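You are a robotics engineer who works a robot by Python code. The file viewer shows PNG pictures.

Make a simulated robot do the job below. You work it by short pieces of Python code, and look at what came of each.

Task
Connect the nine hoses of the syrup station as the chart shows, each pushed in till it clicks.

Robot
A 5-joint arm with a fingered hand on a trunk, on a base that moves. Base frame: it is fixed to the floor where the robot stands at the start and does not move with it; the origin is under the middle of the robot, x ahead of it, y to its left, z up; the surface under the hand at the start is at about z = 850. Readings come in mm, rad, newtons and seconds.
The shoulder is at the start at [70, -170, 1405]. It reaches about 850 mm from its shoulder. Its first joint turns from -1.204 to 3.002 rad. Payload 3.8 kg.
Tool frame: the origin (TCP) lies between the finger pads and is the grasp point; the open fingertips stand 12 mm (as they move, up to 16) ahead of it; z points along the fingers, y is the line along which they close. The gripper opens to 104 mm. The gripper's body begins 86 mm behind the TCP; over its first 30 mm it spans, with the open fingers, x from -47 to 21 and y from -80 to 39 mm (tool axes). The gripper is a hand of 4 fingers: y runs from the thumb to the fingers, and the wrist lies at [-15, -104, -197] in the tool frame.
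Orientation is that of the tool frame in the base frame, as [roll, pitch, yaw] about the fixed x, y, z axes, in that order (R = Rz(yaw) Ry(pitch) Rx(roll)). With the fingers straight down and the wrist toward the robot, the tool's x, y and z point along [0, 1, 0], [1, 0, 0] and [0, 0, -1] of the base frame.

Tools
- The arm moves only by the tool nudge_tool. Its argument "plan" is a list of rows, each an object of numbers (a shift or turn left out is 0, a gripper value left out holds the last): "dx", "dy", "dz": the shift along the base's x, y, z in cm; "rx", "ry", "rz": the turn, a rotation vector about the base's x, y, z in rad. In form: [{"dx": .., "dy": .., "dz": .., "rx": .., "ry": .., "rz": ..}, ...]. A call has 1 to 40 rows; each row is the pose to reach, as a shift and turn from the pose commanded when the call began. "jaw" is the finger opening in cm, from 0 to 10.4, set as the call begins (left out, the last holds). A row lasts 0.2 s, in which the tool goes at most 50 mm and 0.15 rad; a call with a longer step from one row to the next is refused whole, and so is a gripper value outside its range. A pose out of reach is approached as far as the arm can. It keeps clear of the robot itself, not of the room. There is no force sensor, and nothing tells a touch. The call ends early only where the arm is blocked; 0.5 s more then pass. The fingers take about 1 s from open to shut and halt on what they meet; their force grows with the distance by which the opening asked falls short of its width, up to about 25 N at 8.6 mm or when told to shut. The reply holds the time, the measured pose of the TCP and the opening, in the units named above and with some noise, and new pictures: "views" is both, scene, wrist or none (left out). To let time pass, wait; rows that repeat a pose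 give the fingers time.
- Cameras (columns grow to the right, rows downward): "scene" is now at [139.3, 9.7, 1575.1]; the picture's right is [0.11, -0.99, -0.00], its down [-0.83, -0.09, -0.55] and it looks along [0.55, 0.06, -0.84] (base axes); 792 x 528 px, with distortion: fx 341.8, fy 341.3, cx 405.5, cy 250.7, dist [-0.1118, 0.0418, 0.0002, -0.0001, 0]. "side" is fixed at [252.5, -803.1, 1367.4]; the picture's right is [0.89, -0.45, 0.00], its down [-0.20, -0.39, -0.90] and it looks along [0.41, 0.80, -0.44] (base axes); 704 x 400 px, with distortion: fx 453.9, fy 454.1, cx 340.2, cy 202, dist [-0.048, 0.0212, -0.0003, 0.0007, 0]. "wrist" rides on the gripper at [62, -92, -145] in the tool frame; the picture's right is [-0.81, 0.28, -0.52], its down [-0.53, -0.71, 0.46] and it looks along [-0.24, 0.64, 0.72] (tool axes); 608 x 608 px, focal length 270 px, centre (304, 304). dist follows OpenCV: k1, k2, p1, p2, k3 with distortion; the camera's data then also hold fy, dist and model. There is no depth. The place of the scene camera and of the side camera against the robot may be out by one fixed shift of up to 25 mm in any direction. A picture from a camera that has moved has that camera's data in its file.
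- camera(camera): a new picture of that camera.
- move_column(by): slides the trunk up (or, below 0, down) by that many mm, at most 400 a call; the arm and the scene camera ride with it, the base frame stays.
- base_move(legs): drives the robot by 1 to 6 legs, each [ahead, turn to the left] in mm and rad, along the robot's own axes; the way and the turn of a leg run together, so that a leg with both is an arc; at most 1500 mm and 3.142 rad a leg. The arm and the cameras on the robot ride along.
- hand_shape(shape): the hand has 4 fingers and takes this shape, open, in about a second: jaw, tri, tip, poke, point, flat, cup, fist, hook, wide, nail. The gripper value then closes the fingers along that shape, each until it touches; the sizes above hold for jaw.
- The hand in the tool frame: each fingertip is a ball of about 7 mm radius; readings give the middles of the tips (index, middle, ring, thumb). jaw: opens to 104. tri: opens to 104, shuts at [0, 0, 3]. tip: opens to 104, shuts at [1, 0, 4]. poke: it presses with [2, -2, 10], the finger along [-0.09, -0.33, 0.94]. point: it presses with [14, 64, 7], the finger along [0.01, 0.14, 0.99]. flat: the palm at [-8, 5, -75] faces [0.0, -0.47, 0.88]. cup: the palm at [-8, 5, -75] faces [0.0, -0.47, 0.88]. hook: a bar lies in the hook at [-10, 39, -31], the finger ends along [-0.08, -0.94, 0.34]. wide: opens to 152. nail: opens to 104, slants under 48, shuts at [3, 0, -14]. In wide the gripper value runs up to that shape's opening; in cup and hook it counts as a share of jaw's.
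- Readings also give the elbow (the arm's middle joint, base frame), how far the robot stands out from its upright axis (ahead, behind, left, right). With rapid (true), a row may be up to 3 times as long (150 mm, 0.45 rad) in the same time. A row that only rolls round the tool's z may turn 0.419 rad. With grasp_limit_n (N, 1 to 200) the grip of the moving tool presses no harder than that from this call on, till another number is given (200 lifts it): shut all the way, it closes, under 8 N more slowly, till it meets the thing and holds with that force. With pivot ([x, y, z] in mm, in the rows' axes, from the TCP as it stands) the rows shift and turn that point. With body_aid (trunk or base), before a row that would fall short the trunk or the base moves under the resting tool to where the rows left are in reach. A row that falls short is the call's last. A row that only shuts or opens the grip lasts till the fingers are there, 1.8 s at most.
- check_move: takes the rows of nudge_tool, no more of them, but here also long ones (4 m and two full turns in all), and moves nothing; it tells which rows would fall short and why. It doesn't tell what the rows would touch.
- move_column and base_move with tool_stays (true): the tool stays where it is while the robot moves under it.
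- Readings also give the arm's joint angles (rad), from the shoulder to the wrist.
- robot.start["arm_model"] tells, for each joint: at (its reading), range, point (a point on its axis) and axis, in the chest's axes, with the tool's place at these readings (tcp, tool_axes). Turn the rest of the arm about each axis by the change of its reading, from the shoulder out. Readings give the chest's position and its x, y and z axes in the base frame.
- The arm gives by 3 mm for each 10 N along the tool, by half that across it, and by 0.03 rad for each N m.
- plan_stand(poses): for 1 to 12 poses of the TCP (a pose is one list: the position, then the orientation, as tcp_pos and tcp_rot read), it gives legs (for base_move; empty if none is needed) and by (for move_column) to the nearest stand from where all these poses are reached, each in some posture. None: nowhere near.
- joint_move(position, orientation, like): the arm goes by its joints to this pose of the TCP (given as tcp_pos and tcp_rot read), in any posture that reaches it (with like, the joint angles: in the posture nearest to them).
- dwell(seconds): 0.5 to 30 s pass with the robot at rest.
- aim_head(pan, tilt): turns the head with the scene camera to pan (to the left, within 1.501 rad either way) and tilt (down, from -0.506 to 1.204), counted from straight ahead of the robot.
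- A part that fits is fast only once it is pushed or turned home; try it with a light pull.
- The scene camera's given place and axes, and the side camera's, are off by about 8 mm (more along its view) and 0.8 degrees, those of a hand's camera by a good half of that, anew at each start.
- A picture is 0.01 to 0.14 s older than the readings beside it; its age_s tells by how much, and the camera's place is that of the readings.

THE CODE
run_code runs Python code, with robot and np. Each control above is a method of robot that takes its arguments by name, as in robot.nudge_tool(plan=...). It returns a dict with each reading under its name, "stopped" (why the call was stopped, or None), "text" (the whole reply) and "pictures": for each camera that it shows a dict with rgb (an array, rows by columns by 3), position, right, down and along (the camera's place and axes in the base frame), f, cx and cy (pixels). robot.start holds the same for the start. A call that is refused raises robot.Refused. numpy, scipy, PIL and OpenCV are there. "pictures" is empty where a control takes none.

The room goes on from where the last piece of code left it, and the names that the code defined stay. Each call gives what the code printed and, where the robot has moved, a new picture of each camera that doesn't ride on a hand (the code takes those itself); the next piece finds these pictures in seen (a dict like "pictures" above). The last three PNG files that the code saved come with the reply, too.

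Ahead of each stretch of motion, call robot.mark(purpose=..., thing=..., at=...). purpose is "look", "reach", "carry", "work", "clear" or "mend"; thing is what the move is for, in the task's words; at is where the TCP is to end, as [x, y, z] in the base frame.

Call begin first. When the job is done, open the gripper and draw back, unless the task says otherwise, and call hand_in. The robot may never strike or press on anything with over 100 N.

Request:
begin()

```text
The code runs in /workdir/runs/start0.
time_s: 0.0
tcp_pos: [517.7, -299.8, 1090.7]
tcp_rot: [3.141, -0.001, 1.57]
finger_gap: 103.6
shape: jaw
fingertips: [[5.7, 57.7, 3.2], [-11.2, 59.4, 4.0], [-27.7, 59.2, 0.1], [-0.2, -59.0, 2.3]]
joint angles: [-0.925, 2.525, 0.0, 1.995, 0.0, -0.424, 2.525]
elbow: [310.4, -364.7, 1548.5]
trunk travel left (down, up): [-857.0, 83.0]
robot x, y, heading: [0.1, -0.3, -0.003]
stands out: [594.0, 272.0, 309.0, 439.0]
chest position: [-0.3, 0.7, 1403.8]
chest axes: [[1.0, 0.0, -0.0001], [0.0, 1.0, 0.0002], [0.0001, -0.0002, 1.0]]
head pan, tilt: [0.112, 0.99]
at 0 s; pictures: scene, side
```

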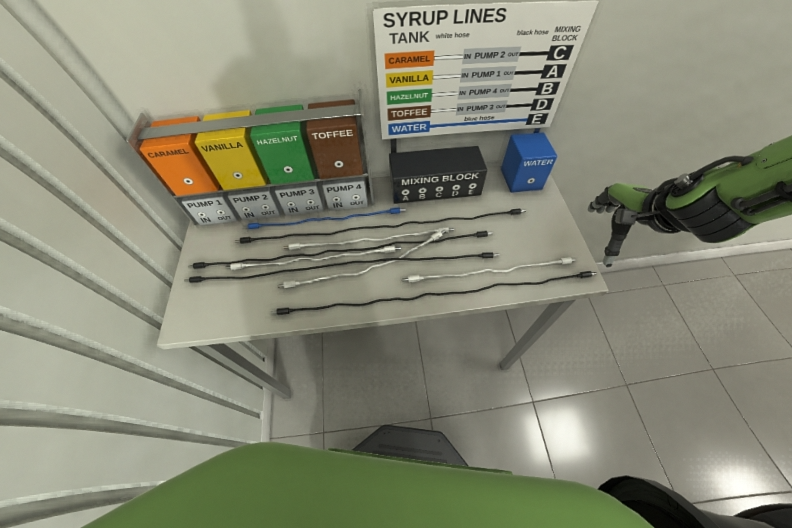

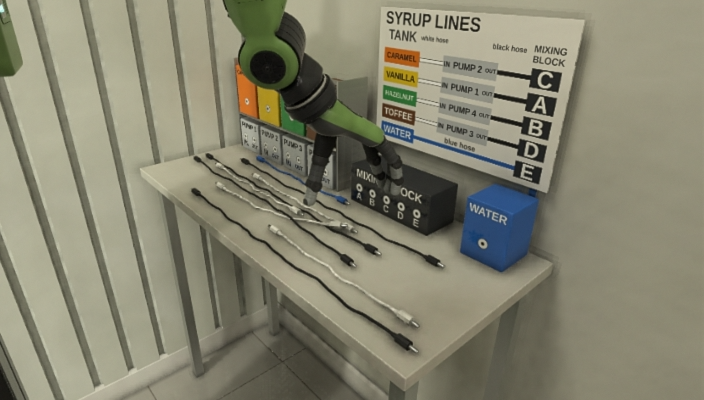

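```python
import numpy as np, cv2, json
from PIL import Image
s=robot.start
print(s.keys())
for k,v in s.items():
    if k not in('pictures',): print(k,v)
for k,p in s['pictures'].items():
    print(k,{a:b for a,b in p.items() if a!='rgb'})
def save(img,name,box=None,sc=1):
    im=Image.fromarray(img)
    if box: im=im.crop(box)
    if sc!=1: im=im.resize((int(im.width*sc),int(im.height*sc)),Image.LANCZOS)
    im.save(name)
save(s['pictures']['scene']['rgb'],'a.png',(120,80,400,340),5)
save(s['pictures']['scene']['rgb'],'b.png',(360,0,640,320),4)
save(s['pictures']['side']['rgb'],'c.png',(130,0,600,400),3)
```

```text
dict_keys(['stopped', 'text', 'time_s', 'tcp_pos', 'tcp_rot', 'finger_gap', 'shape', 'fingertips', 'joint angles', 'elbow', 'trunk travel left (down, up)', 'robot x, y, heading', 'stands out', 'chest position', 'chest axes', 'head pan, tilt', 'pictures', 'arm_model'])
stopped None
text time_s: 0.0
tcp_pos: [517.7, -299.8, 1090.7]
tcp_rot: [3.141, -0.001, 1.57]
finger_gap: 103.6
shape: jaw
fingertips: [[5.7, 57.7, 3.2], [-11.2, 59.4, 4.0], [-27.7, 59.2, 0.1], [-0.2, -59.0, 2.3]]
joint angles: [-0.925, 2.525, 0.0, 1.995, 0.0, -0.424, 2.525]
elbow: [310.4, -364.7, 1548.5]
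trunk travel left (down, up): [-857.0, 83.0]
robot x, y, heading: [0.1, -0.3, -0.003]
stands out: [594.0, 272.0, 309.0, 439.0]
chest position: [-0.3, 0.7, 1403.8]
chest axes: [[1.0, 0.0, -0.0001], [0.0, 1.0, 0.0002], [0.0001, -0.0002, 1.0]]
head pan, tilt: [0.112, 0.99]
time_s 0.0
tcp_pos [517.7, -299.8, 1090.7]
tcp_rot [3.141, -0.001, 1.57]
finger_gap 103.6
shape jaw
fingertips [[5.7, 57.7, 3.2], [-11.2, 59.4, 4.0], [-27.7, 59.2, 0.1], [-0.2, -59.0, 2.3]]
joint angles [-0.925, 2.525, 0.0, 1.995, 0.0, -0.424, 2.525]
elbow [310.4, -364.7, 1548.5]
trunk travel left (down, up) [-857.0, 83.0]
robot x, y, heading [0.1, -0.3, -0.003]
stands out [594.0, 272.0, 309.0, 439.0]
chest position [-0.3, 0.7, 1403.8]
chest axes [[1.0, 0.0, -0.0001], [0.0, 1.0, 0.0002], [0.0001, -0.0002, 1.0]]
head pan, tilt [0.112, 0.99]
arm_model {'at': [-0.92468, 2.52567, 0.0, 1.99526, 0.0, -0.42412, 2.52549], 'range': [[-1.15192, 2.96706], [-0.40143, 2.56563], [0.0, 0.0], [0.03491, 2.51327], [0.0, 0.0], [-2.00713, 2.00713], [-3.00197, 3.00197]], 'point': [[69.9, -100.1, 0.1], [69.9, -169.3, 0.1], [136.3, -228.1, 50.2], [309.0, -365.4, 143.4], [359.4, -359.4, 62.5], [413.5, -313.6, -116.7], [446.6, -313.6, -160.7]], 'axis': [[0.0, -1.0, 0.0002], [-0.6021, 0.0002, 0.7984], [0.0, 0.0, 0.0], [0.4612, 0.8163, 0.3477], [0.0, 0.0, 0.0], [0.4612, 0.8163, 0.3477], [0.602, 0.0, -0.7985]], 'slides': [False, False, False, False, False, False, False], 'tcp': [517.9, -298.6, -314.0], 'tool_axes': [[-0.0003, 1.0, -0.0003], [1.0, 0.0003, 0.0002], [0.0002, -0.0003, -1.0]]}
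scene {'position': array([ 139.3,    9.7, 1575.1]), 'right': array([ 1.110e-01, -9.938e-01, -2.000e-04]), 'down': array([-0.8305, -0.0927, -0.5493]), 'along': array([ 0.5458,  0.0612, -0.8357]), 'f': 341.8, 'cx': 405.5, 'cy': 250.7, 'fy': 341.3, 'dist': array([-1.118e-01,  4.180e-02,  2.000e-04, -1.000e-04,  0.000e+00]), 'model': 'radial', 'age_s': 0.033}
wrist {'position': array([ 424.2, -236.8, 1234.8]), 'right': array([ 0.2758, -0.8101,  0.5174]), 'down': array([-0.712 , -0.5338, -0.4562]), 'along': array([ 0.6458, -0.2426, -0.724 ]), 'f': 269.7, 'cx': 304.0, 'cy': 304.0, 'age_s': 0.036}
side {'position': array([ 252.5, -803.1, 1367.4]), 'right': array([ 0.8921, -0.4517,  0.    ]), 'down': array([-0.1969, -0.3888, -0.9   ]), 'along': array([ 0.4066,  0.803 , -0.4358]), 'f': 453.9, 'cx': 340.2, 'cy': 202.0, 'fy': 454.1, 'dist': array([-0.048 ,  0.0212, -0.0003,  0.0007,  0.    ]), 'model': 'radial', 'age_s': 0.092}
at 0 s; pictures: a.png, b.png, c.png
```

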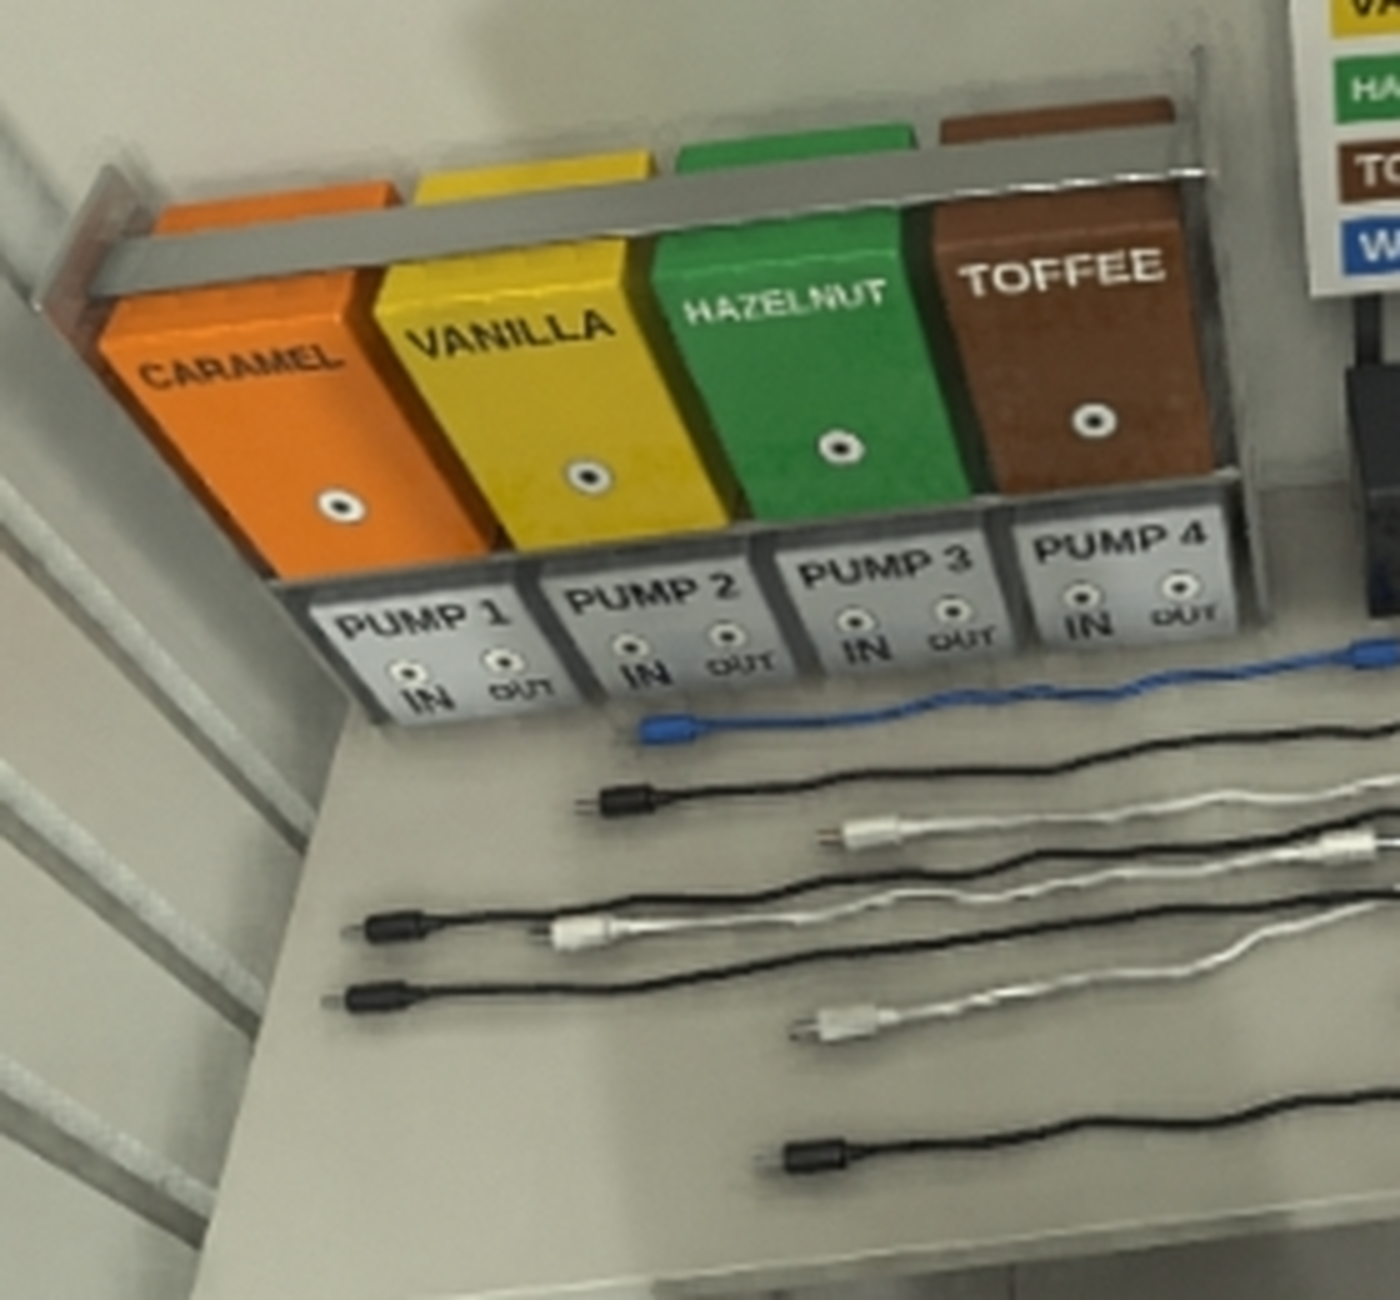

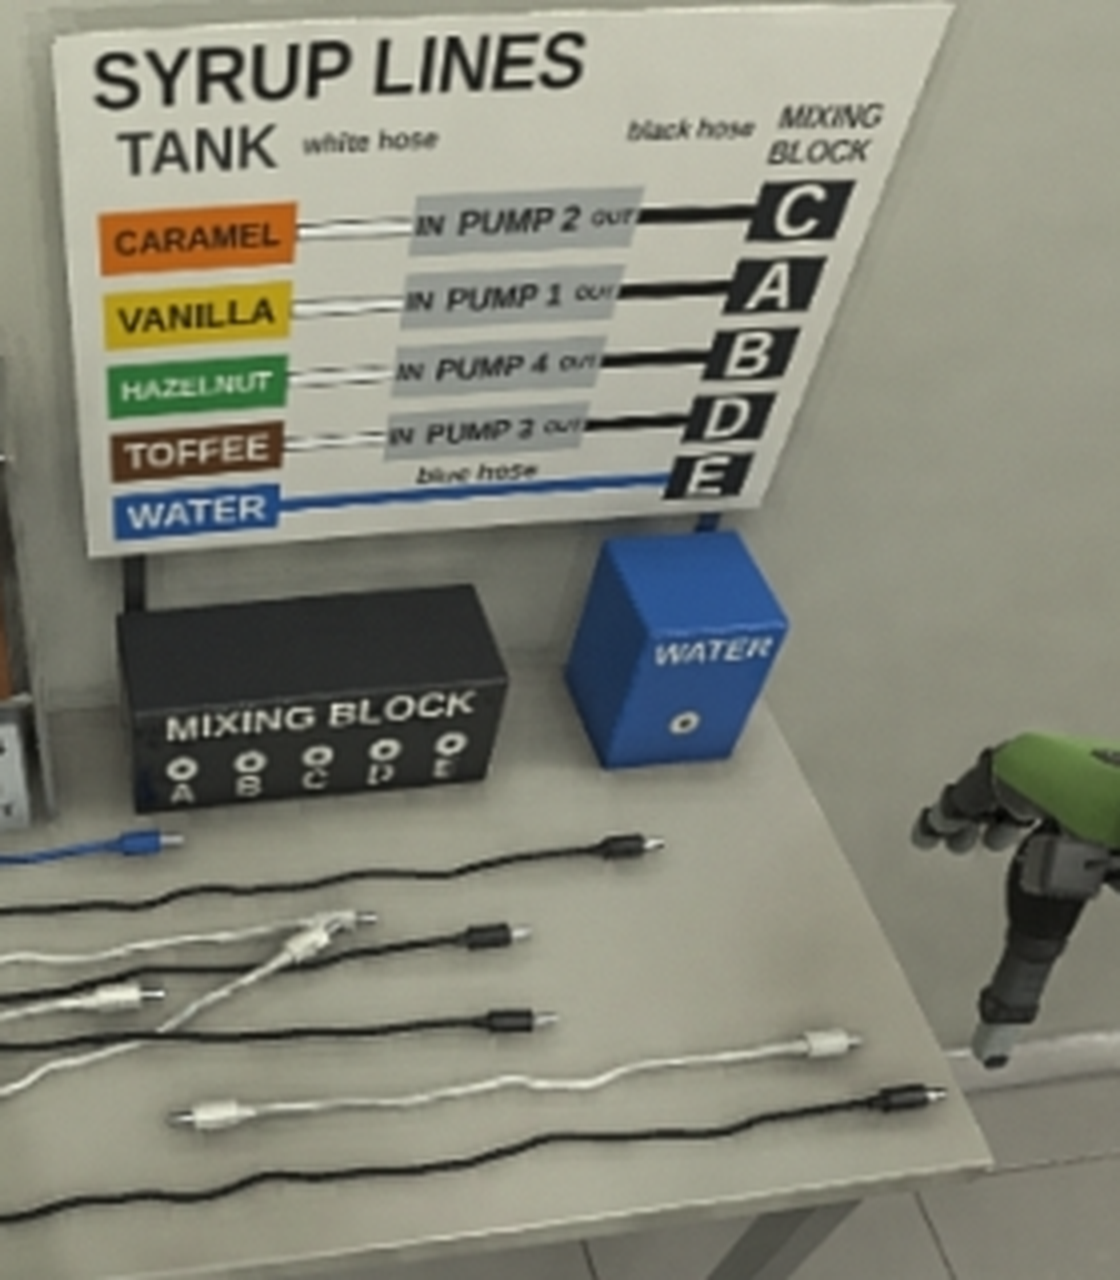

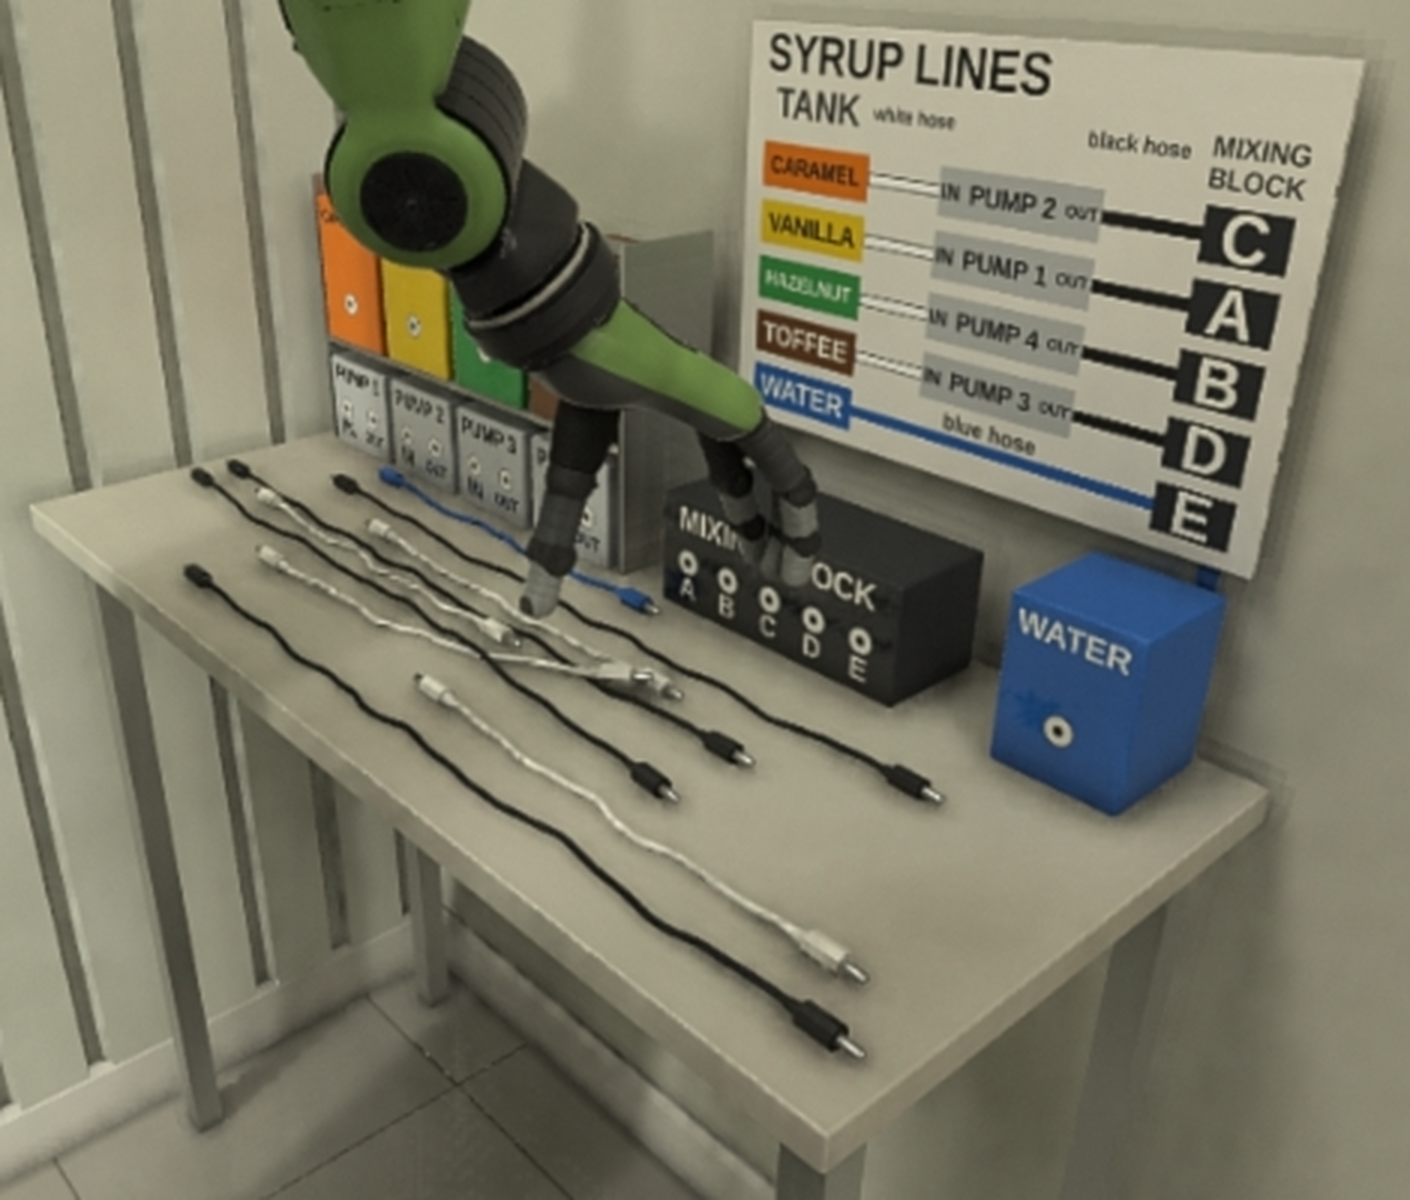

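```python
save(s['pictures']['wrist']['rgb'],'a.png',None,2)
def undist(p,uv):
    uv=np.array(uv,float).reshape(-1,2)
    K=np.array([[p['f'],0,p['cx']],[0,p.get('fy',p['f']),p['cy']],[0,0,1]])
    d=np.array(p.get('dist',np.zeros(5)),float)
    return cv2.undistortPointsIter(uv.reshape(-1,1,2),K,d,None,None,(3,50,1e-9)).reshape(-1,2)
def ray(p,uv):
    x,y=undist(p,uv)[0]
    d=np.array(p['right'])*x+np.array(p['down'])*y+np.array(p['along'])
    return np.array(p['position'],float),d/np.linalg.norm(d)
def onz(p,uv,z):
    o,d=ray(p,uv); return o+d*(z-o[2])/d[2]
def tri(obs):
    A=np.zeros((3,3));b=np.zeros(3);R=[]
    for p,uv in obs:
        o,d=ray(p,uv);M=np.eye(3)-np.outer(d,d);A+=M;b+=M@o;R.append((o,M))
    X=np.linalg.solve(A,b)
    return X,[round(float(np.linalg.norm(M@(X-o))),1) for o,M in R]
def proj(p,X):
    X=np.array(X,float).reshape(-1,3)-np.array(p['position'])
    x=X@np.array(p['right']);y=X@np.array(p['down']);z=X@np.array(p['along'])
    x=x/z;y=y/z
    k1,k2,p1,p2,k3=p.get('dist',np.zeros(5))
    r=x*x+y*y;f=1+k1*r+k2*r*r+k3*r**3
    xd=x*f+2*p1*x*y+p2*(r+2*x*x);yd=y*f+p1*(r+2*y*y)+2*p2*x*y
    return np.stack([p['f']*xd+p['cx'],p.get('fy',p['f'])*yd+p['cy']],1)
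S0=s['pictures']['scene'];D0=s['pictures']['side'];W0=s['pictures']['wrist']
a=lambda x,y:(120+x/5-.5,80+y/5-.5)
b=lambda x,y:(360+x/4-.5,y/4-.5)
c=lambda x,y:(130+x/3-.5,y/3-.5)
np.set_printoptions(precision=1,suppress=True,linewidth=160)
P={'car':(a(341,506),c(350,304)),'van':(a(589,477),c(414,326)),'1in':(a(408,672),c(347,411)),'1out':(a(504,662),c(373,421)),'2in':(a(629,647),c(408,438)),'2out':(a(727,636),c(436,449)),'3in':(a(855,622),c(474,467)),'3out':(a(953,611),c(505,479)),
'A':(b(181,769),c(688,563)),'B':(b(250,762),c(727,581)),'C':(b(318,756),c(769,601)),'D':(b(384,750),c(813,621)),'E':(b(451,744),c(860,641)),'W':(b(684,722),c(1058,731)),
'tabFR':(b(992,1162),c(829,1136)),'blk4R':(b(905,1098),c(820,1022)),'blk4L':(a(815,1157),c(197,575)),'blueL':(a(667,730),c(392,476)),'blueR':(b(139,842),c(636,599))}
for k,(u,v) in P.items(): print(k,*tri([(S0,u),(D0,v)]))
```

```text
car [ 620.4  561.  1042.9] [0.8, 0.8]
van [ 651.6  452.  1040.3] [0.0, 0.0]
1in [616.1 589.  923.1] [2.7, 2.7]
1out [629.1 540.4 923.1] [1.4, 1.4]
2in [647.2 479.5 920.2] [1.6, 1.6]
2out [659.1 429.4 921.5] [0.9, 0.9]
3in [675.2 365.6 920.7] [1.2, 1.2]
3out [686.8 316.1 922.5] [0.6, 0.6]
A [751.1  80.3 917.3] [0.5, 0.5]
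B [762.1  36.1 917.3] [0.7, 0.7]
C [773.7  -7.9 916.1] [0.7, 0.7]
D [785.3 -51.2 915.3] [0.6, 0.6]
E [796.  -95.6 916.1] [0.2, 0.2]
W [ 837.9 -255.9  915. ] [0.6, 0.6]
tabFR [ 544.5 -430.9  866.2] [0.4, 0.4]
blk4R [ 575.1 -376.6  879.4] [0.0, 0.0]
blk4L [399.5 310.4 886.5] [2.1, 2.1]
blueL [620.8 460.5 888.9] [0.5, 0.5]
blueR [715.8 104.2 882.3] [0.4, 0.4]
at 0 s; pictures: a.png
```

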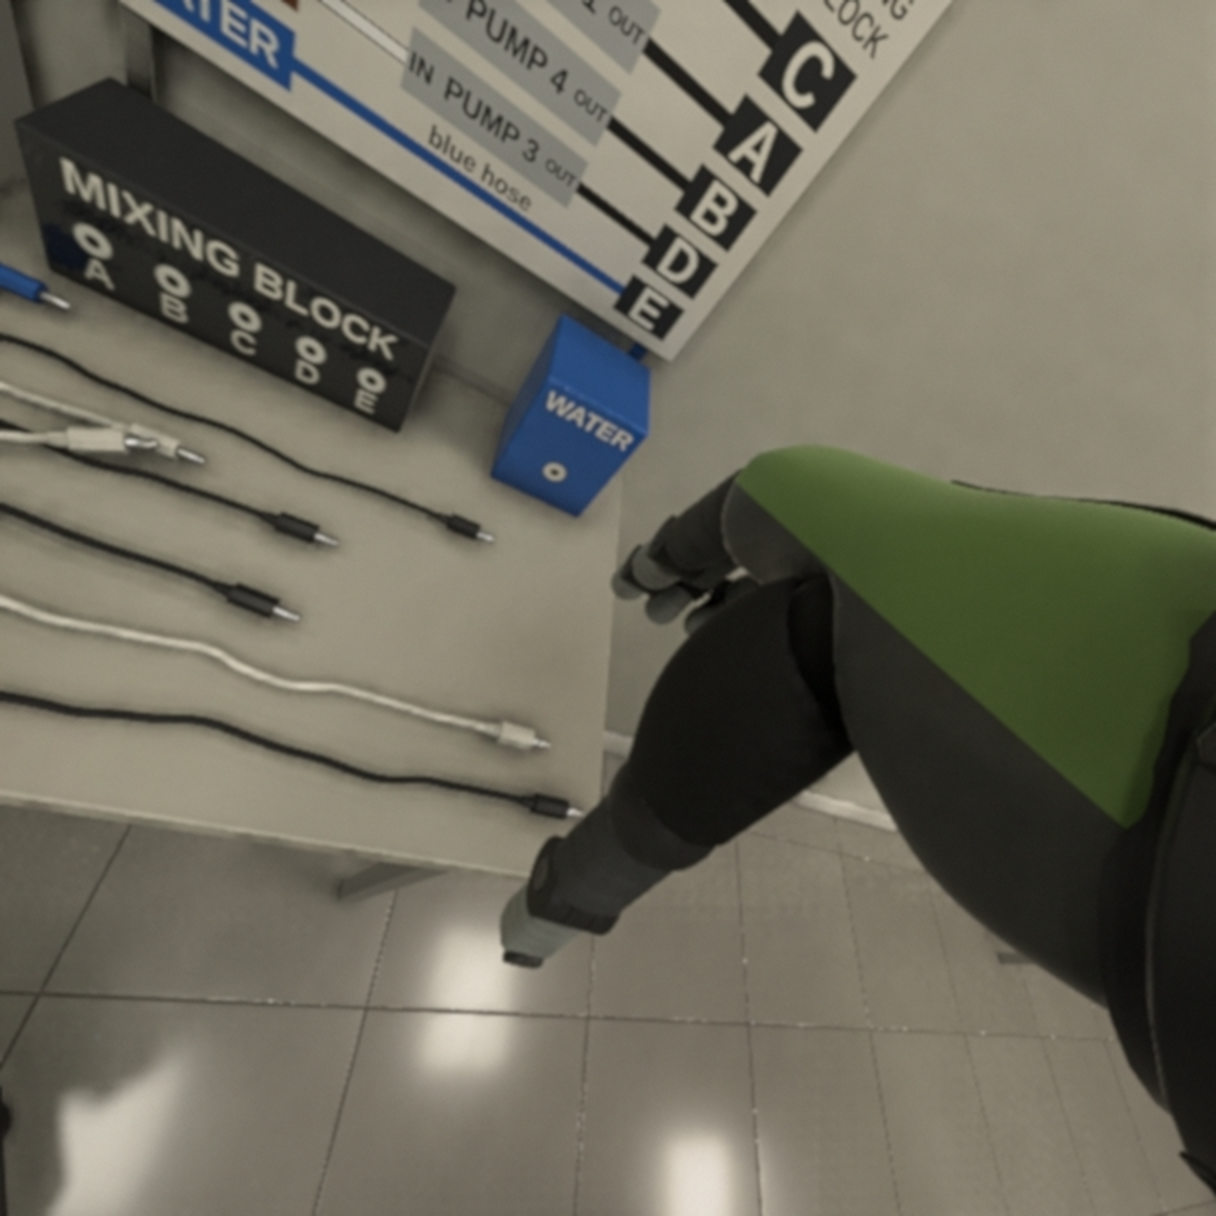

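```python
from scipy.spatial.transform import Rotation as Rot
from scipy.optimize import least_squares
AM=s['arm_model']
JI=[0,1,3,5,6]
q0=np.array(AM['at'])[JI];QR=np.array(AM['range'])[JI];PT=np.array(AM['point'])[JI];AX=np.array(AM['axis'])[JI];AX/=np.linalg.norm(AX,axis=1)[:,None]
T0=np.array(AM['tcp']);R0=np.array(AM['tool_axes']).T
def rodr(a,t):
    K=np.array([[0,-a[2],a[1]],[a[2],0,-a[0]],[-a[1],a[0],0]]);return np.eye(3)+np.sin(t)*K+(1-np.cos(t))*K@K
def fkc(q,allp=False):
    R=np.eye(3);t=np.zeros(3);ps=[]
    for i in range(5):
        ps.append(R@PT[i]+t)
        Ri=rodr(AX[i],q[i]-q0[i]); t=t+R@(PT[i]-Ri@PT[i]); R=R@Ri
    if allp: return R@T0+t,R@R0,np.array(ps)
    return R@T0+t,R@R0
print(fkc(np.zeros(5),True))
np.set_printoptions(precision=3)
print(fkc(np.zeros(5))[1])
for pl in ([{'dx':4}],[{'dy':4}],[{'dz':-4}],[{'dz':-20}],[{'rz':0.5}],[{'rz':-0.5}],[{'dy':30,'dz':-20}],[{'dx':20,'dz':-20,'rz':-1.3}]):
    r=robot.check_move(plan=pl);print(pl,r['text'],[k for k in r.keys()])
for uv in [(262,440),(270,380),(355,447),(390,426),(440,432),(465,462),(505,368),(288,398),(610,268),(790,250)]:
    print(uv,onz(S0,uv,20))
for uv in [(158,347),(608,291),(190,222),(553,180)]: print(uv,onz(S0,uv,870))
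```

```text
(array([  34.5, -154.5, -843.3]), array([[ 0. ,  0.8, -0.6],
       [ 1. , -0. , -0. ],
       [-0. , -0.6, -0.8]]), array([[  69.9, -100.1,    0.1],
       [  69.9, -169.3,    0.1],
       [  99.5, -169.4, -339.4],
       [  69.8, -169.5, -622.9],
       [  69.9, -169.5, -678. ]]))
[[ 0.     0.799 -0.602]
 [ 1.    -0.    -0.   ]
 [-0.    -0.602 -0.799]]
[{'dx': 4}] would fall short: row 1 (row 1: joint 2 at its end (1 is at the shoulder); short by 28.0 mm and 0.0 rad; no clear posture reaches the last pose from here; with body_aid the robot looks for a place from which the rows are in reach)
fingertips at the last pose, as now bent (base frame): [[616.0, -293.0, 1088.0], [617.0, -310.0, 1087.0], [617.0, -327.0, 1091.0], [499.0, -299.0, 1089.0]] ['stopped', 'text', 'would fall short', 'fingertips at the last pose, as now bent (base frame)', 'pictures']
[{'dy': 4}] would fall short: row 1 (row 1: joint 2 at its end (1 is at the shoulder); short by 31.0 mm and 0.0 rad; no clear posture reaches the last pose from here; it does with the tool turned by [-0.262, 0.0, 0.0] rad about the base axes; with body_aid the robot looks for a place from which the rows are in reach)
fingertips at the last pose, as now bent (base frame): [[576.0, -253.0, 1088.0], [577.0, -270.0, 1087.0], [577.0, -287.0, 1091.0], [459.0, -259.0, 1089.0]] ['stopped', 'text', 'would fall short', 'fingertips at the last pose, as now bent (base frame)', 'pictures']
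[{'dz': -4}] would fall short: row 1 (row 1: joint 2 at its end (1 is at the shoulder); short by 36.0 mm and 0.0 rad; no clear posture reaches the last pose from here; with body_aid the robot looks for a place from which the rows are in reach)
fingertips at the last pose, as now bent (base frame): [[576.0, -293.0, 1048.0], [577.0, -310.0, 1047.0], [577.0, -327.0, 1051.0], [459.0, -299.0, 1049.0]] ['stopped', 'text', 'would fall short', 'fingertips at the last pose, as now bent (base frame)', 'pictures']
[{'dz': -20}] would fall short: row 1 (row 1: joint 2 at its end (1 is at the shoulder); short by 196.0 mm and 0.0 rad; the last pose is in reach with the trunk moved by -200.0 mm; with body_aid the robot looks for a place from which the rows are in reach)
fingertips at the last pose, as now bent (base frame): [[576.0, -293.0, 888.0], [577.0, -310.0, 887.0], [577.0, -327.0, 891.0], [459.0, -299.0, 889.0]] ['stopped', 'text', 'would fall short', 'fingertips at the last pose, as now bent (base frame)', 'pictures']
[{'rz': 0.5}] would fall short: row 1 (row 1: the arm can't take that pose from this posture; short by 2.0 mm and 0.471 rad; no clear posture reaches the last pose from here; with body_aid the robot looks for a place from which the rows are in reach)
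fingertips at the last pose, as now bent (base frame): [[566.0, -266.0, 1088.0], [575.0, -280.0, 1087.0], [583.0, -295.0, 1091.0], [466.0, -327.0, 1089.0]] ['stopped', 'text', 'would fall short', 'fingertips at the last pose, as now bent (base frame)', 'pictures']
[{'rz': -0.5}] would fall short: row 1 (row 1: joint 2 at its end (1 is at the shoulder); short by 2.0 mm and 0.471 rad; no clear posture reaches the last pose from here; with body_aid the robot looks for a place from which the rows are in reach)
fingertips at the last pose, as now bent (base frame): [[572.0, -321.0, 1088.0], [565.0, -337.0, 1087.0], [556.0, -352.0, 1091.0], [466.0, -271.0, 1089.0]] ['stopped', 'text', 'would fall short', 'fingertips at the last pose, as now bent (base frame)', 'pictures']
[{'dy': 30, 'dz': -20}] would fall short: row 1 (row 1: joint 2 at its end (1 is at the shoulder); short by 353.0 mm and 0.0 rad; no clear posture reaches the last pose from here; with body_aid the robot looks for a place from which the rows are in reach)
fingertips at the last pose, as now bent (base frame): [[576.0, 7.0, 888.0], [577.0, -10.0, 887.0], [577.0, -27.0, 891.0], [459.0, 1.0, 889.0]] ['stopped', 'text', 'would fall short', 'fingertips at the last pose, as now bent (base frame)', 'pictures']
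[{'dx': 20, 'dz': -20, 'rz': -1.3}] would fall short: row 1 (row 1: joint 2 at its end (1 is at the shoulder); short by 273.0 mm and 1.257 rad; no clear posture reaches the last pose from here; with body_aid the robot looks for a place from which the rows are in reach)
fingertips at the last pose, as now bent (base frame): [[739.0, -353.0, 888.0], [723.0, -359.0, 887.0], [707.0, -363.0, 891.0], [702.0, -242.0, 889.0]] ['stopped', 'text', 'would fall short', 'fingertips at the last pose, as now bent (base frame)', 'pictures']
(262, 440) [157.373 608.891  20.   ]
(270, 380) [399.333 648.7    20.   ]
(355, 447) [183.787 221.148  20.   ]
(390, 426) [279.985  90.58   20.   ]
(440, 432) [ 279.336 -117.657   20.   ]
(465, 462) [ 177.887 -224.424   20.   ]
(505, 368) [ 573.299 -394.094   20.   ]
(288, 398) [335.505 546.088  20.   ]
(610, 268) [1166.43  -999.803   20.   ]
(790, 250) [ 1411.619 -2126.237    20.   ]
(158, 347) [289.137 571.114 870.   ]
(608, 291) [ 539.253 -429.059  870.   ]
(190, 222) [628.017 656.858 870.   ]
(553, 180) [ 895.636 -342.164  870.   ]
at 0 s; pictures: scene, side
```

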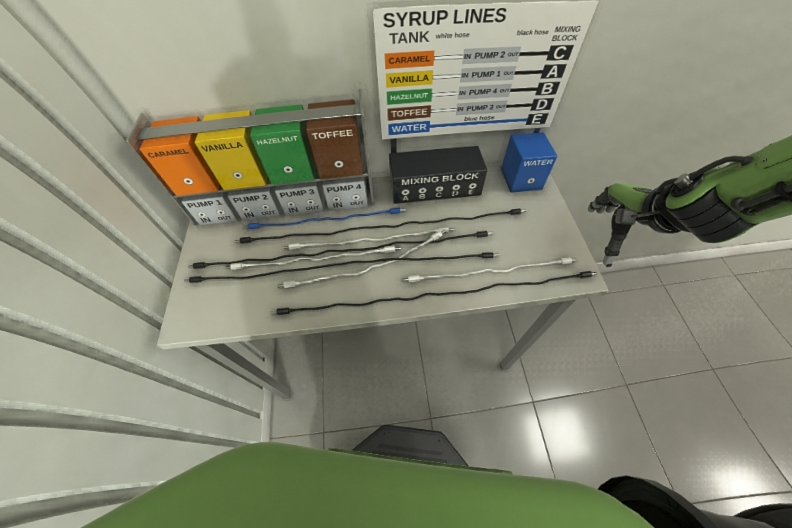

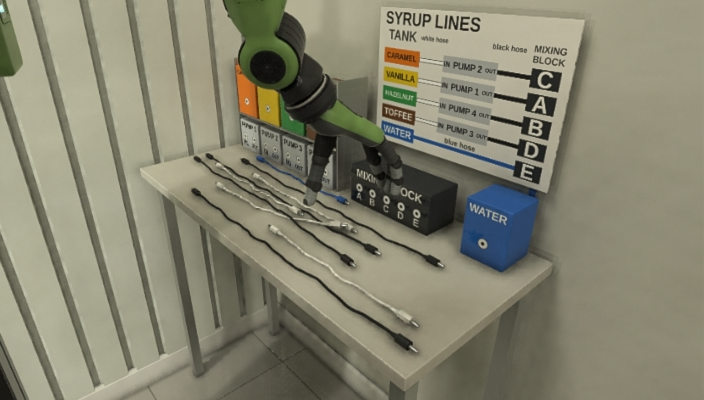

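```python
def Rz(a): return rodr(np.array([0,0,1.]),a)
def Rof(r): return Rot.from_euler('xyz',r['tcp_rot']).as_matrix()
def row(p,R,p0,R0_):
    d=(np.array(p)-p0)/10; rv=Rot.from_matrix(R@R0_.T).as_rotvec()
    return dict(dx=float(d[0]),dy=float(d[1]),dz=float(d[2]),rx=float(rv[0]),ry=float(rv[1]),rz=float(rv[2]))
pa,Ra=fkc(q0)
for dz in (-1,-2,1,2,4,8):
    print(dz,robot.check_move(plan=[{'dz':dz}])['would fall short'])
for dq,dh in (([0,-.3,0,0,0],0),([0,-.3,0,0,0],-20),([0,-.3,0,0,0],-40),([0,-.3,0,0,0],-80),([0,-.3,0,0,0],40),([0.3,-1,-.3,0,-1],0),([0.3,-1,-.3,0,-1],-30),([0.3,-1,-.3,0,-1],-60),([0.3,-1,-.3,0,-1],-120)):
    pl=[]
    for t in np.linspace(0,1,13)[1:]:
        p,R=fkc(q0+t*np.array(dq)); pl.append(row(p+[0,0,dh*t],R,pa,Ra))
    print(dq,dh,robot.check_move(plan=pl)['would fall short'])
```

```text
-1 row 1 (row 1: joint 2 at its end (1 is at the shoulder); short by 6.0 mm and 0.0 rad; no clear posture reaches the last pose from here; with body_aid the robot looks for a place from which the rows are in reach)
-2 row 1 (row 1: joint 2 at its end (1 is at the shoulder); short by 16.0 mm and 0.0 rad; no clear posture reaches the last pose from here; with body_aid the robot looks for a place from which the rows are in reach)
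1 row 1 (row 1: the arm can't take that pose from this posture; short by 6.0 mm and 0.0 rad; no clear posture reaches the last pose from here; it does with the tool turned by [0.192, 0.192, 0.0] rad about the base axes; with body_aid the robot looks for a place from which the rows are in reach)
2 row 1 (row 1: the arm can't take that pose from this posture; short by 16.0 mm and 0.0 rad; no clear posture reaches the last pose from here; it does with the tool turned by [-0.367, -0.367, 0.0] rad about the base axes; with body_aid the robot looks for a place from which the rows are in reach)
4 row 1 (row 1: the arm can't take that pose from this posture; short by 36.0 mm and 0.0 rad; no clear posture reaches the last pose from here; with body_aid the robot looks for a place from which the rows are in reach)
8 row 1 (row 1: the arm can't take that pose from this posture; short by 76.0 mm and 0.0 rad; no clear posture reaches the last pose from here; it does with the tool turned by [0.192, -0.192, 0.0] rad about the base axes; with body_aid the robot looks for a place from which the rows are in reach)
Traceback (most recent call last):
  File "code4", line 14, in <module>
    print(dq,dh,robot.check_move(plan=pl)['would fall short'])
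                ~~~~~~~~~~~~~~~~~~~~~~~~~^^^^^^^^^^^^^^^^^^^^
KeyError: 'would fall short'
at 0 s; pictures: scene, side
```

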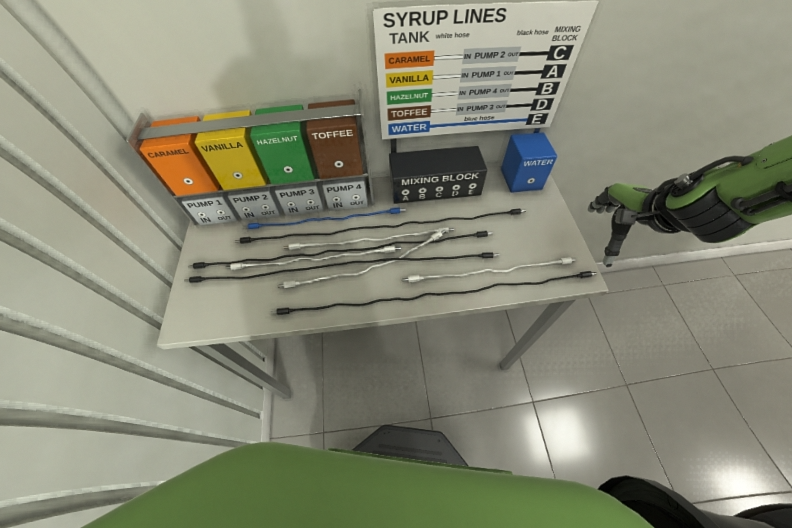

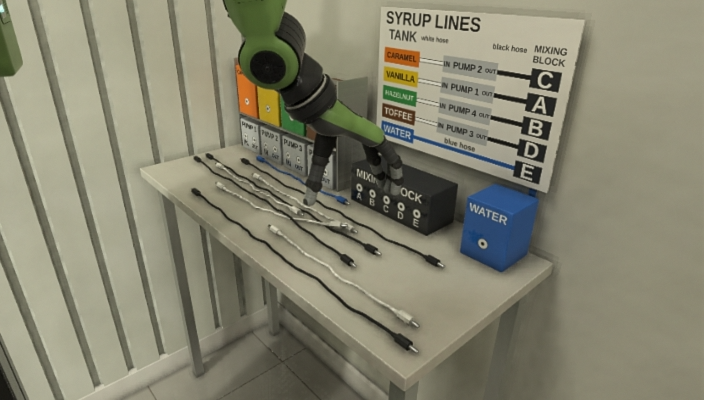

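```python
for dq,dh in (([0,-.3,0,0,0],0),([0,-.3,0,0,0],-20),([0,-.3,0,0,0],-40),([0,-.3,0,0,0],-80),([0,-.3,0,0,0],40),([0.3,-1,-.3,0,-1],0),([0.3,-1,-.3,0,-1],-30),([0.3,-1,-.3,0,-1],-60),([0.3,-1,-.3,0,-1],-120),([0.9,-2.5,-.3,0,-2.5],0)):
    pl=[]
    for t in np.linspace(0,1,21)[1:]:
        p,R=fkc(q0+t*np.array(dq)); pl.append(row(p+[0,0,dh*t],R,pa,Ra))
    print(dq,dh,robot.check_move(plan=pl)['text'][:330])
for z in (1090,1000,900):
    print(robot.plan_stand(poses=[[517.7,-299.8,z,3.141,0,1.57]])['text'])
```

```text
[0, -0.3, 0, 0, 0] 0 every row is in reach
fingertips at the last pose, as now bent (base frame): [[539.0, -350.0, 1060.0], [536.0, -367.0, 1056.0], [532.0, -384.0, 1057.0], [424.0, -329.0, 1063.0]]
[0, -0.3, 0, 0, 0] -20 would fall short: row 8, 9, 10, 11, 12, 13, 14, 15, 16, 17, 18, 19, 20 (row 8: the arm can't take that pose from this posture; short by 5.0 mm and 0.017 rad; no clear posture reaches the last pose from here; with body_aid the robot looks for a place from which the rows are in reach)
fingertips at the last pose, as now bent (base
[0, -0.3, 0, 0, 0] -40 would fall short: row 5, 6, 7, 8, 9, 10, 11, 12, 13, 14, 15, 16, 17, 18, 19, 20 (row 5: the arm can't take that pose from this posture; short by 6.0 mm and 0.017 rad; no clear posture reaches the last pose from here; it does with the tool turned by [0.07, 0.244, 0.052] rad about the base axes; with body_aid the robot looks for a
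[0, -0.3, 0, 0, 0] -80 would fall short: row 3, 4, 5, 6, 7, 8, 9, 10, 11, 12, 13, 14, 15, 16, 17, 18, 19, 20 (row 3: the arm can't take that pose from this posture; short by 8.0 mm and 0.017 rad; no clear posture reaches the last pose from here; with body_aid the robot looks for a place from which the rows are in reach)
fingertips at the last pose, as
[0, -0.3, 0, 0, 0] 40 would fall short: row 4, 5, 6, 7, 8, 9, 10, 11, 12, 13, 14, 15, 16, 17, 18, 19, 20 (row 4: the arm can't take that pose from this posture; short by 4.0 mm and 0.017 rad; no clear posture reaches the last pose from here; with body_aid the robot looks for a place from which the rows are in reach)
fingertips at the last pose, as no
[0.3, -1, -0.3, 0, -1] 0 every row is in reach
fingertips at the last pose, as now bent (base frame): [[525.0, -559.0, 1066.0], [522.0, -576.0, 1068.0], [517.0, -591.0, 1075.0], [413.0, -544.0, 1033.0]]
[0.3, -1, -0.3, 0, -1] -30 would fall short: row 5, 6, 7, 8, 9, 10, 11, 12, 13, 14, 15, 16, 17, 18, 19, 20 (row 5: the arm can't take that pose from this posture; short by 14.0 mm and 0.035 rad; no clear posture reaches the last pose from here; it does with the tool turned by [0.07, 0.244, -0.052] rad about the base axes; with body_aid the robot looks for
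[0.3, -1, -0.3, 0, -1] -60 would fall short: row 3, 4, 5, 6, 7, 8, 9, 10, 11, 12, 13, 14, 15, 16, 17, 18, 19, 20 (row 3: the arm can't take that pose from this posture; short by 8.0 mm and 0.017 rad; no clear posture reaches the last pose from here; it does with the tool turned by [-0.244, 0.052, -0.07] rad about the base axes; with body_aid the robot loo
[0.3, -1, -0.3, 0, -1] -120 would fall short: row 2, 3, 4, 5, 6, 7, 8, 9, 10, 11, 12, 13, 14, 15, 16, 17, 18, 19, 20 (row 2: the arm can't take that pose from this posture; short by 15.0 mm and 0.035 rad; no clear posture reaches the last pose from here; with body_aid the robot looks for a place from which the rows are in reach)
fingertips at the last pose
[0.9, -2.5, -0.3, 0, -2.5] 0 every row is in reach
fingertips at the last pose, as now bent (base frame): [[624.0, -159.0, 990.0], [625.0, -176.0, 990.0], [622.0, -193.0, 993.0], [526.0, -165.0, 925.0]]
legs: []
by: 0.0
legs: [[0.0, -1.571], [150.0, 0.0], [0.0, 1.571]]
by: 0.0
legs: [[0.0, -1.571], [150.0, 0.0], [0.0, 1.571]]
by: 0.0
at 0 s; pictures: scene, side
```

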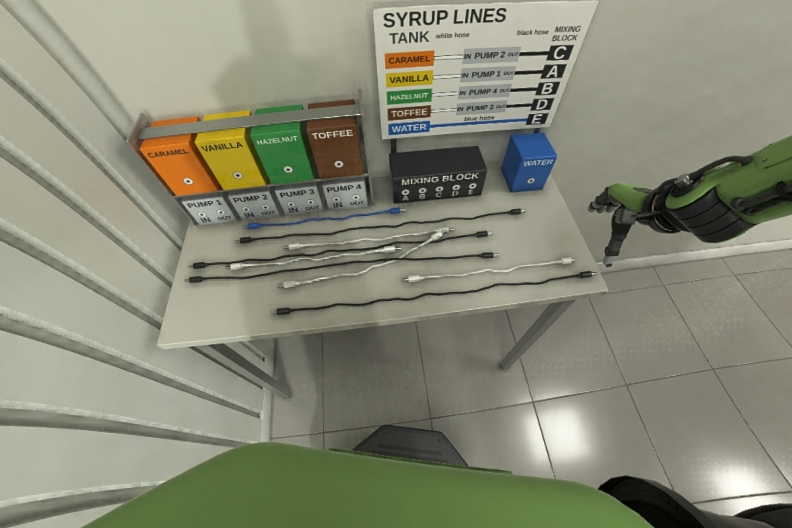

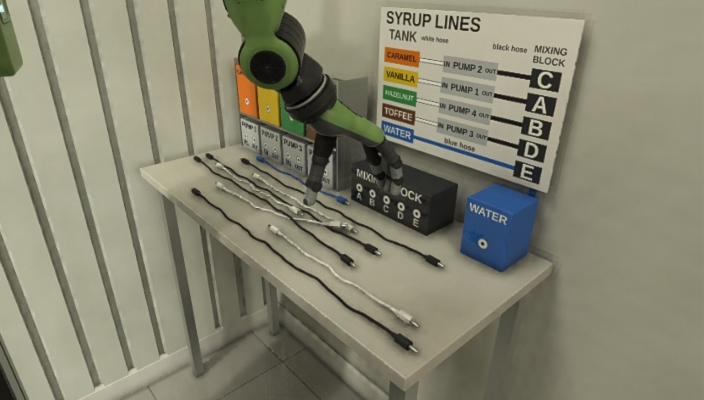

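```python
np.set_printoptions(precision=1,suppress=True,linewidth=170)
def pr(*a,p=3):
    with np.printoptions(precision=p,suppress=True): print(*a)
# clean model
SH=np.array([69.9,-169.3,0.1])
Tz,Rzero,Pz=fkc(np.zeros(5),True)
Wt=Rzero.T@(Pz[3]-Tz); At=Rzero.T@np.array([0,0,-1.]); pr(Wt,At)
UA=np.array([29.6,339.5]);FA=np.array([-29.7,283.5])  # (forward, down)
def armW(W,br):
    # W: (...,3) wrist in chest frame -> q1,q2,q4, elbow axis m, fwd f, down e
    d=W-SH; r2=(d**2).sum(-1)
    lu=np.hypot(*UA);lf=np.hypot(*FA)
    cs=(r2-lu*lu-lf*lf)/(2*lu*lf); ok=np.abs(cs)<1
    q4=np.arccos(np.clip(cs,-1,1))+np.arctan2(UA[0],UA[1])-np.arctan2(FA[0],FA[1])
    F=UA[0]+FA[0]*np.cos(q4)+FA[1]*np.sin(q4); L=UA[1]-FA[0]*np.sin(q4)+FA[1]*np.cos(q4)
    sn=-d[...,1]/L; ok&=np.abs(sn)<1
    q2=np.arcsin(np.clip(sn,-1,1)); 
    if br: q2=np.pi-q2
    q1=np.arctan2(d[...,0],-d[...,2])-np.arctan2(F,L*np.cos(q2)); q1=(q1+2.2)%(2*np.pi)-2.2
    f=np.stack([np.cos(q1),0*q1,np.sin(q1)],-1); dn=np.stack([np.sin(q1),0*q1,-np.cos(q1)],-1)
    Y=np.array([0,1.,0])
    e=np.cos(q2)[...,None]*dn-np.sin(q2)[...,None]*Y
    m=np.cross(e,f)
    return q1,q2,q4,m,f,e,ok
def ikr(p,R,br):
    # p (...,3), R (...,3,3) in chest frame -> q, residual (rad), ok
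    W=p+R@Wt; A=R@At
    q1,q2,q4,m,f,e,ok=armW(W,br)
    res=np.arcsin(np.clip((A*m).sum(-1),-1,1))
    q6=np.arctan2((A*f).sum(-1),(A*e).sum(-1))-q4; q6=(q6+np.pi)%(2*np.pi)-np.pi
    X=R[...,:,0]; x0=-m
    q7=np.arctan2((np.cross(x0,X)*A).sum(-1),(x0*X).sum(-1))
    return np.stack([q1,q2,q4,q6,q7],-1),res,ok
def margin(q): return np.minimum(q-QR[:,0],QR[:,1]-q).min(-1)
for q,br in ((q0,1),(np.array([.3,.4,1.2,-.8,-1.]),0)):
    p,R=fkc(q); pr(q,*ikr(p,R,br))
save(S0['rgb'],'a.png',(570,160,730,290),7)
save(D0['rgb'],'b.png',(280,100,440,230),7)
save(W0['rgb'],'c.png',(0,170,270,340),5)
```

```text
[ -15.061 -104.449 -197.253] [0.    0.602 0.799]
[-0.925  2.526  1.995 -0.424  2.525] [-0.925  2.526  1.995 -0.424  2.525] 7.932403014030365e-05 True
[ 0.3  0.4  1.2 -0.8 -1. ] [ 0.3  0.4  1.2 -0.8 -1. ] -0.00036708258617764854 True
at 0 s; pictures: a.png, b.png, c.png
```

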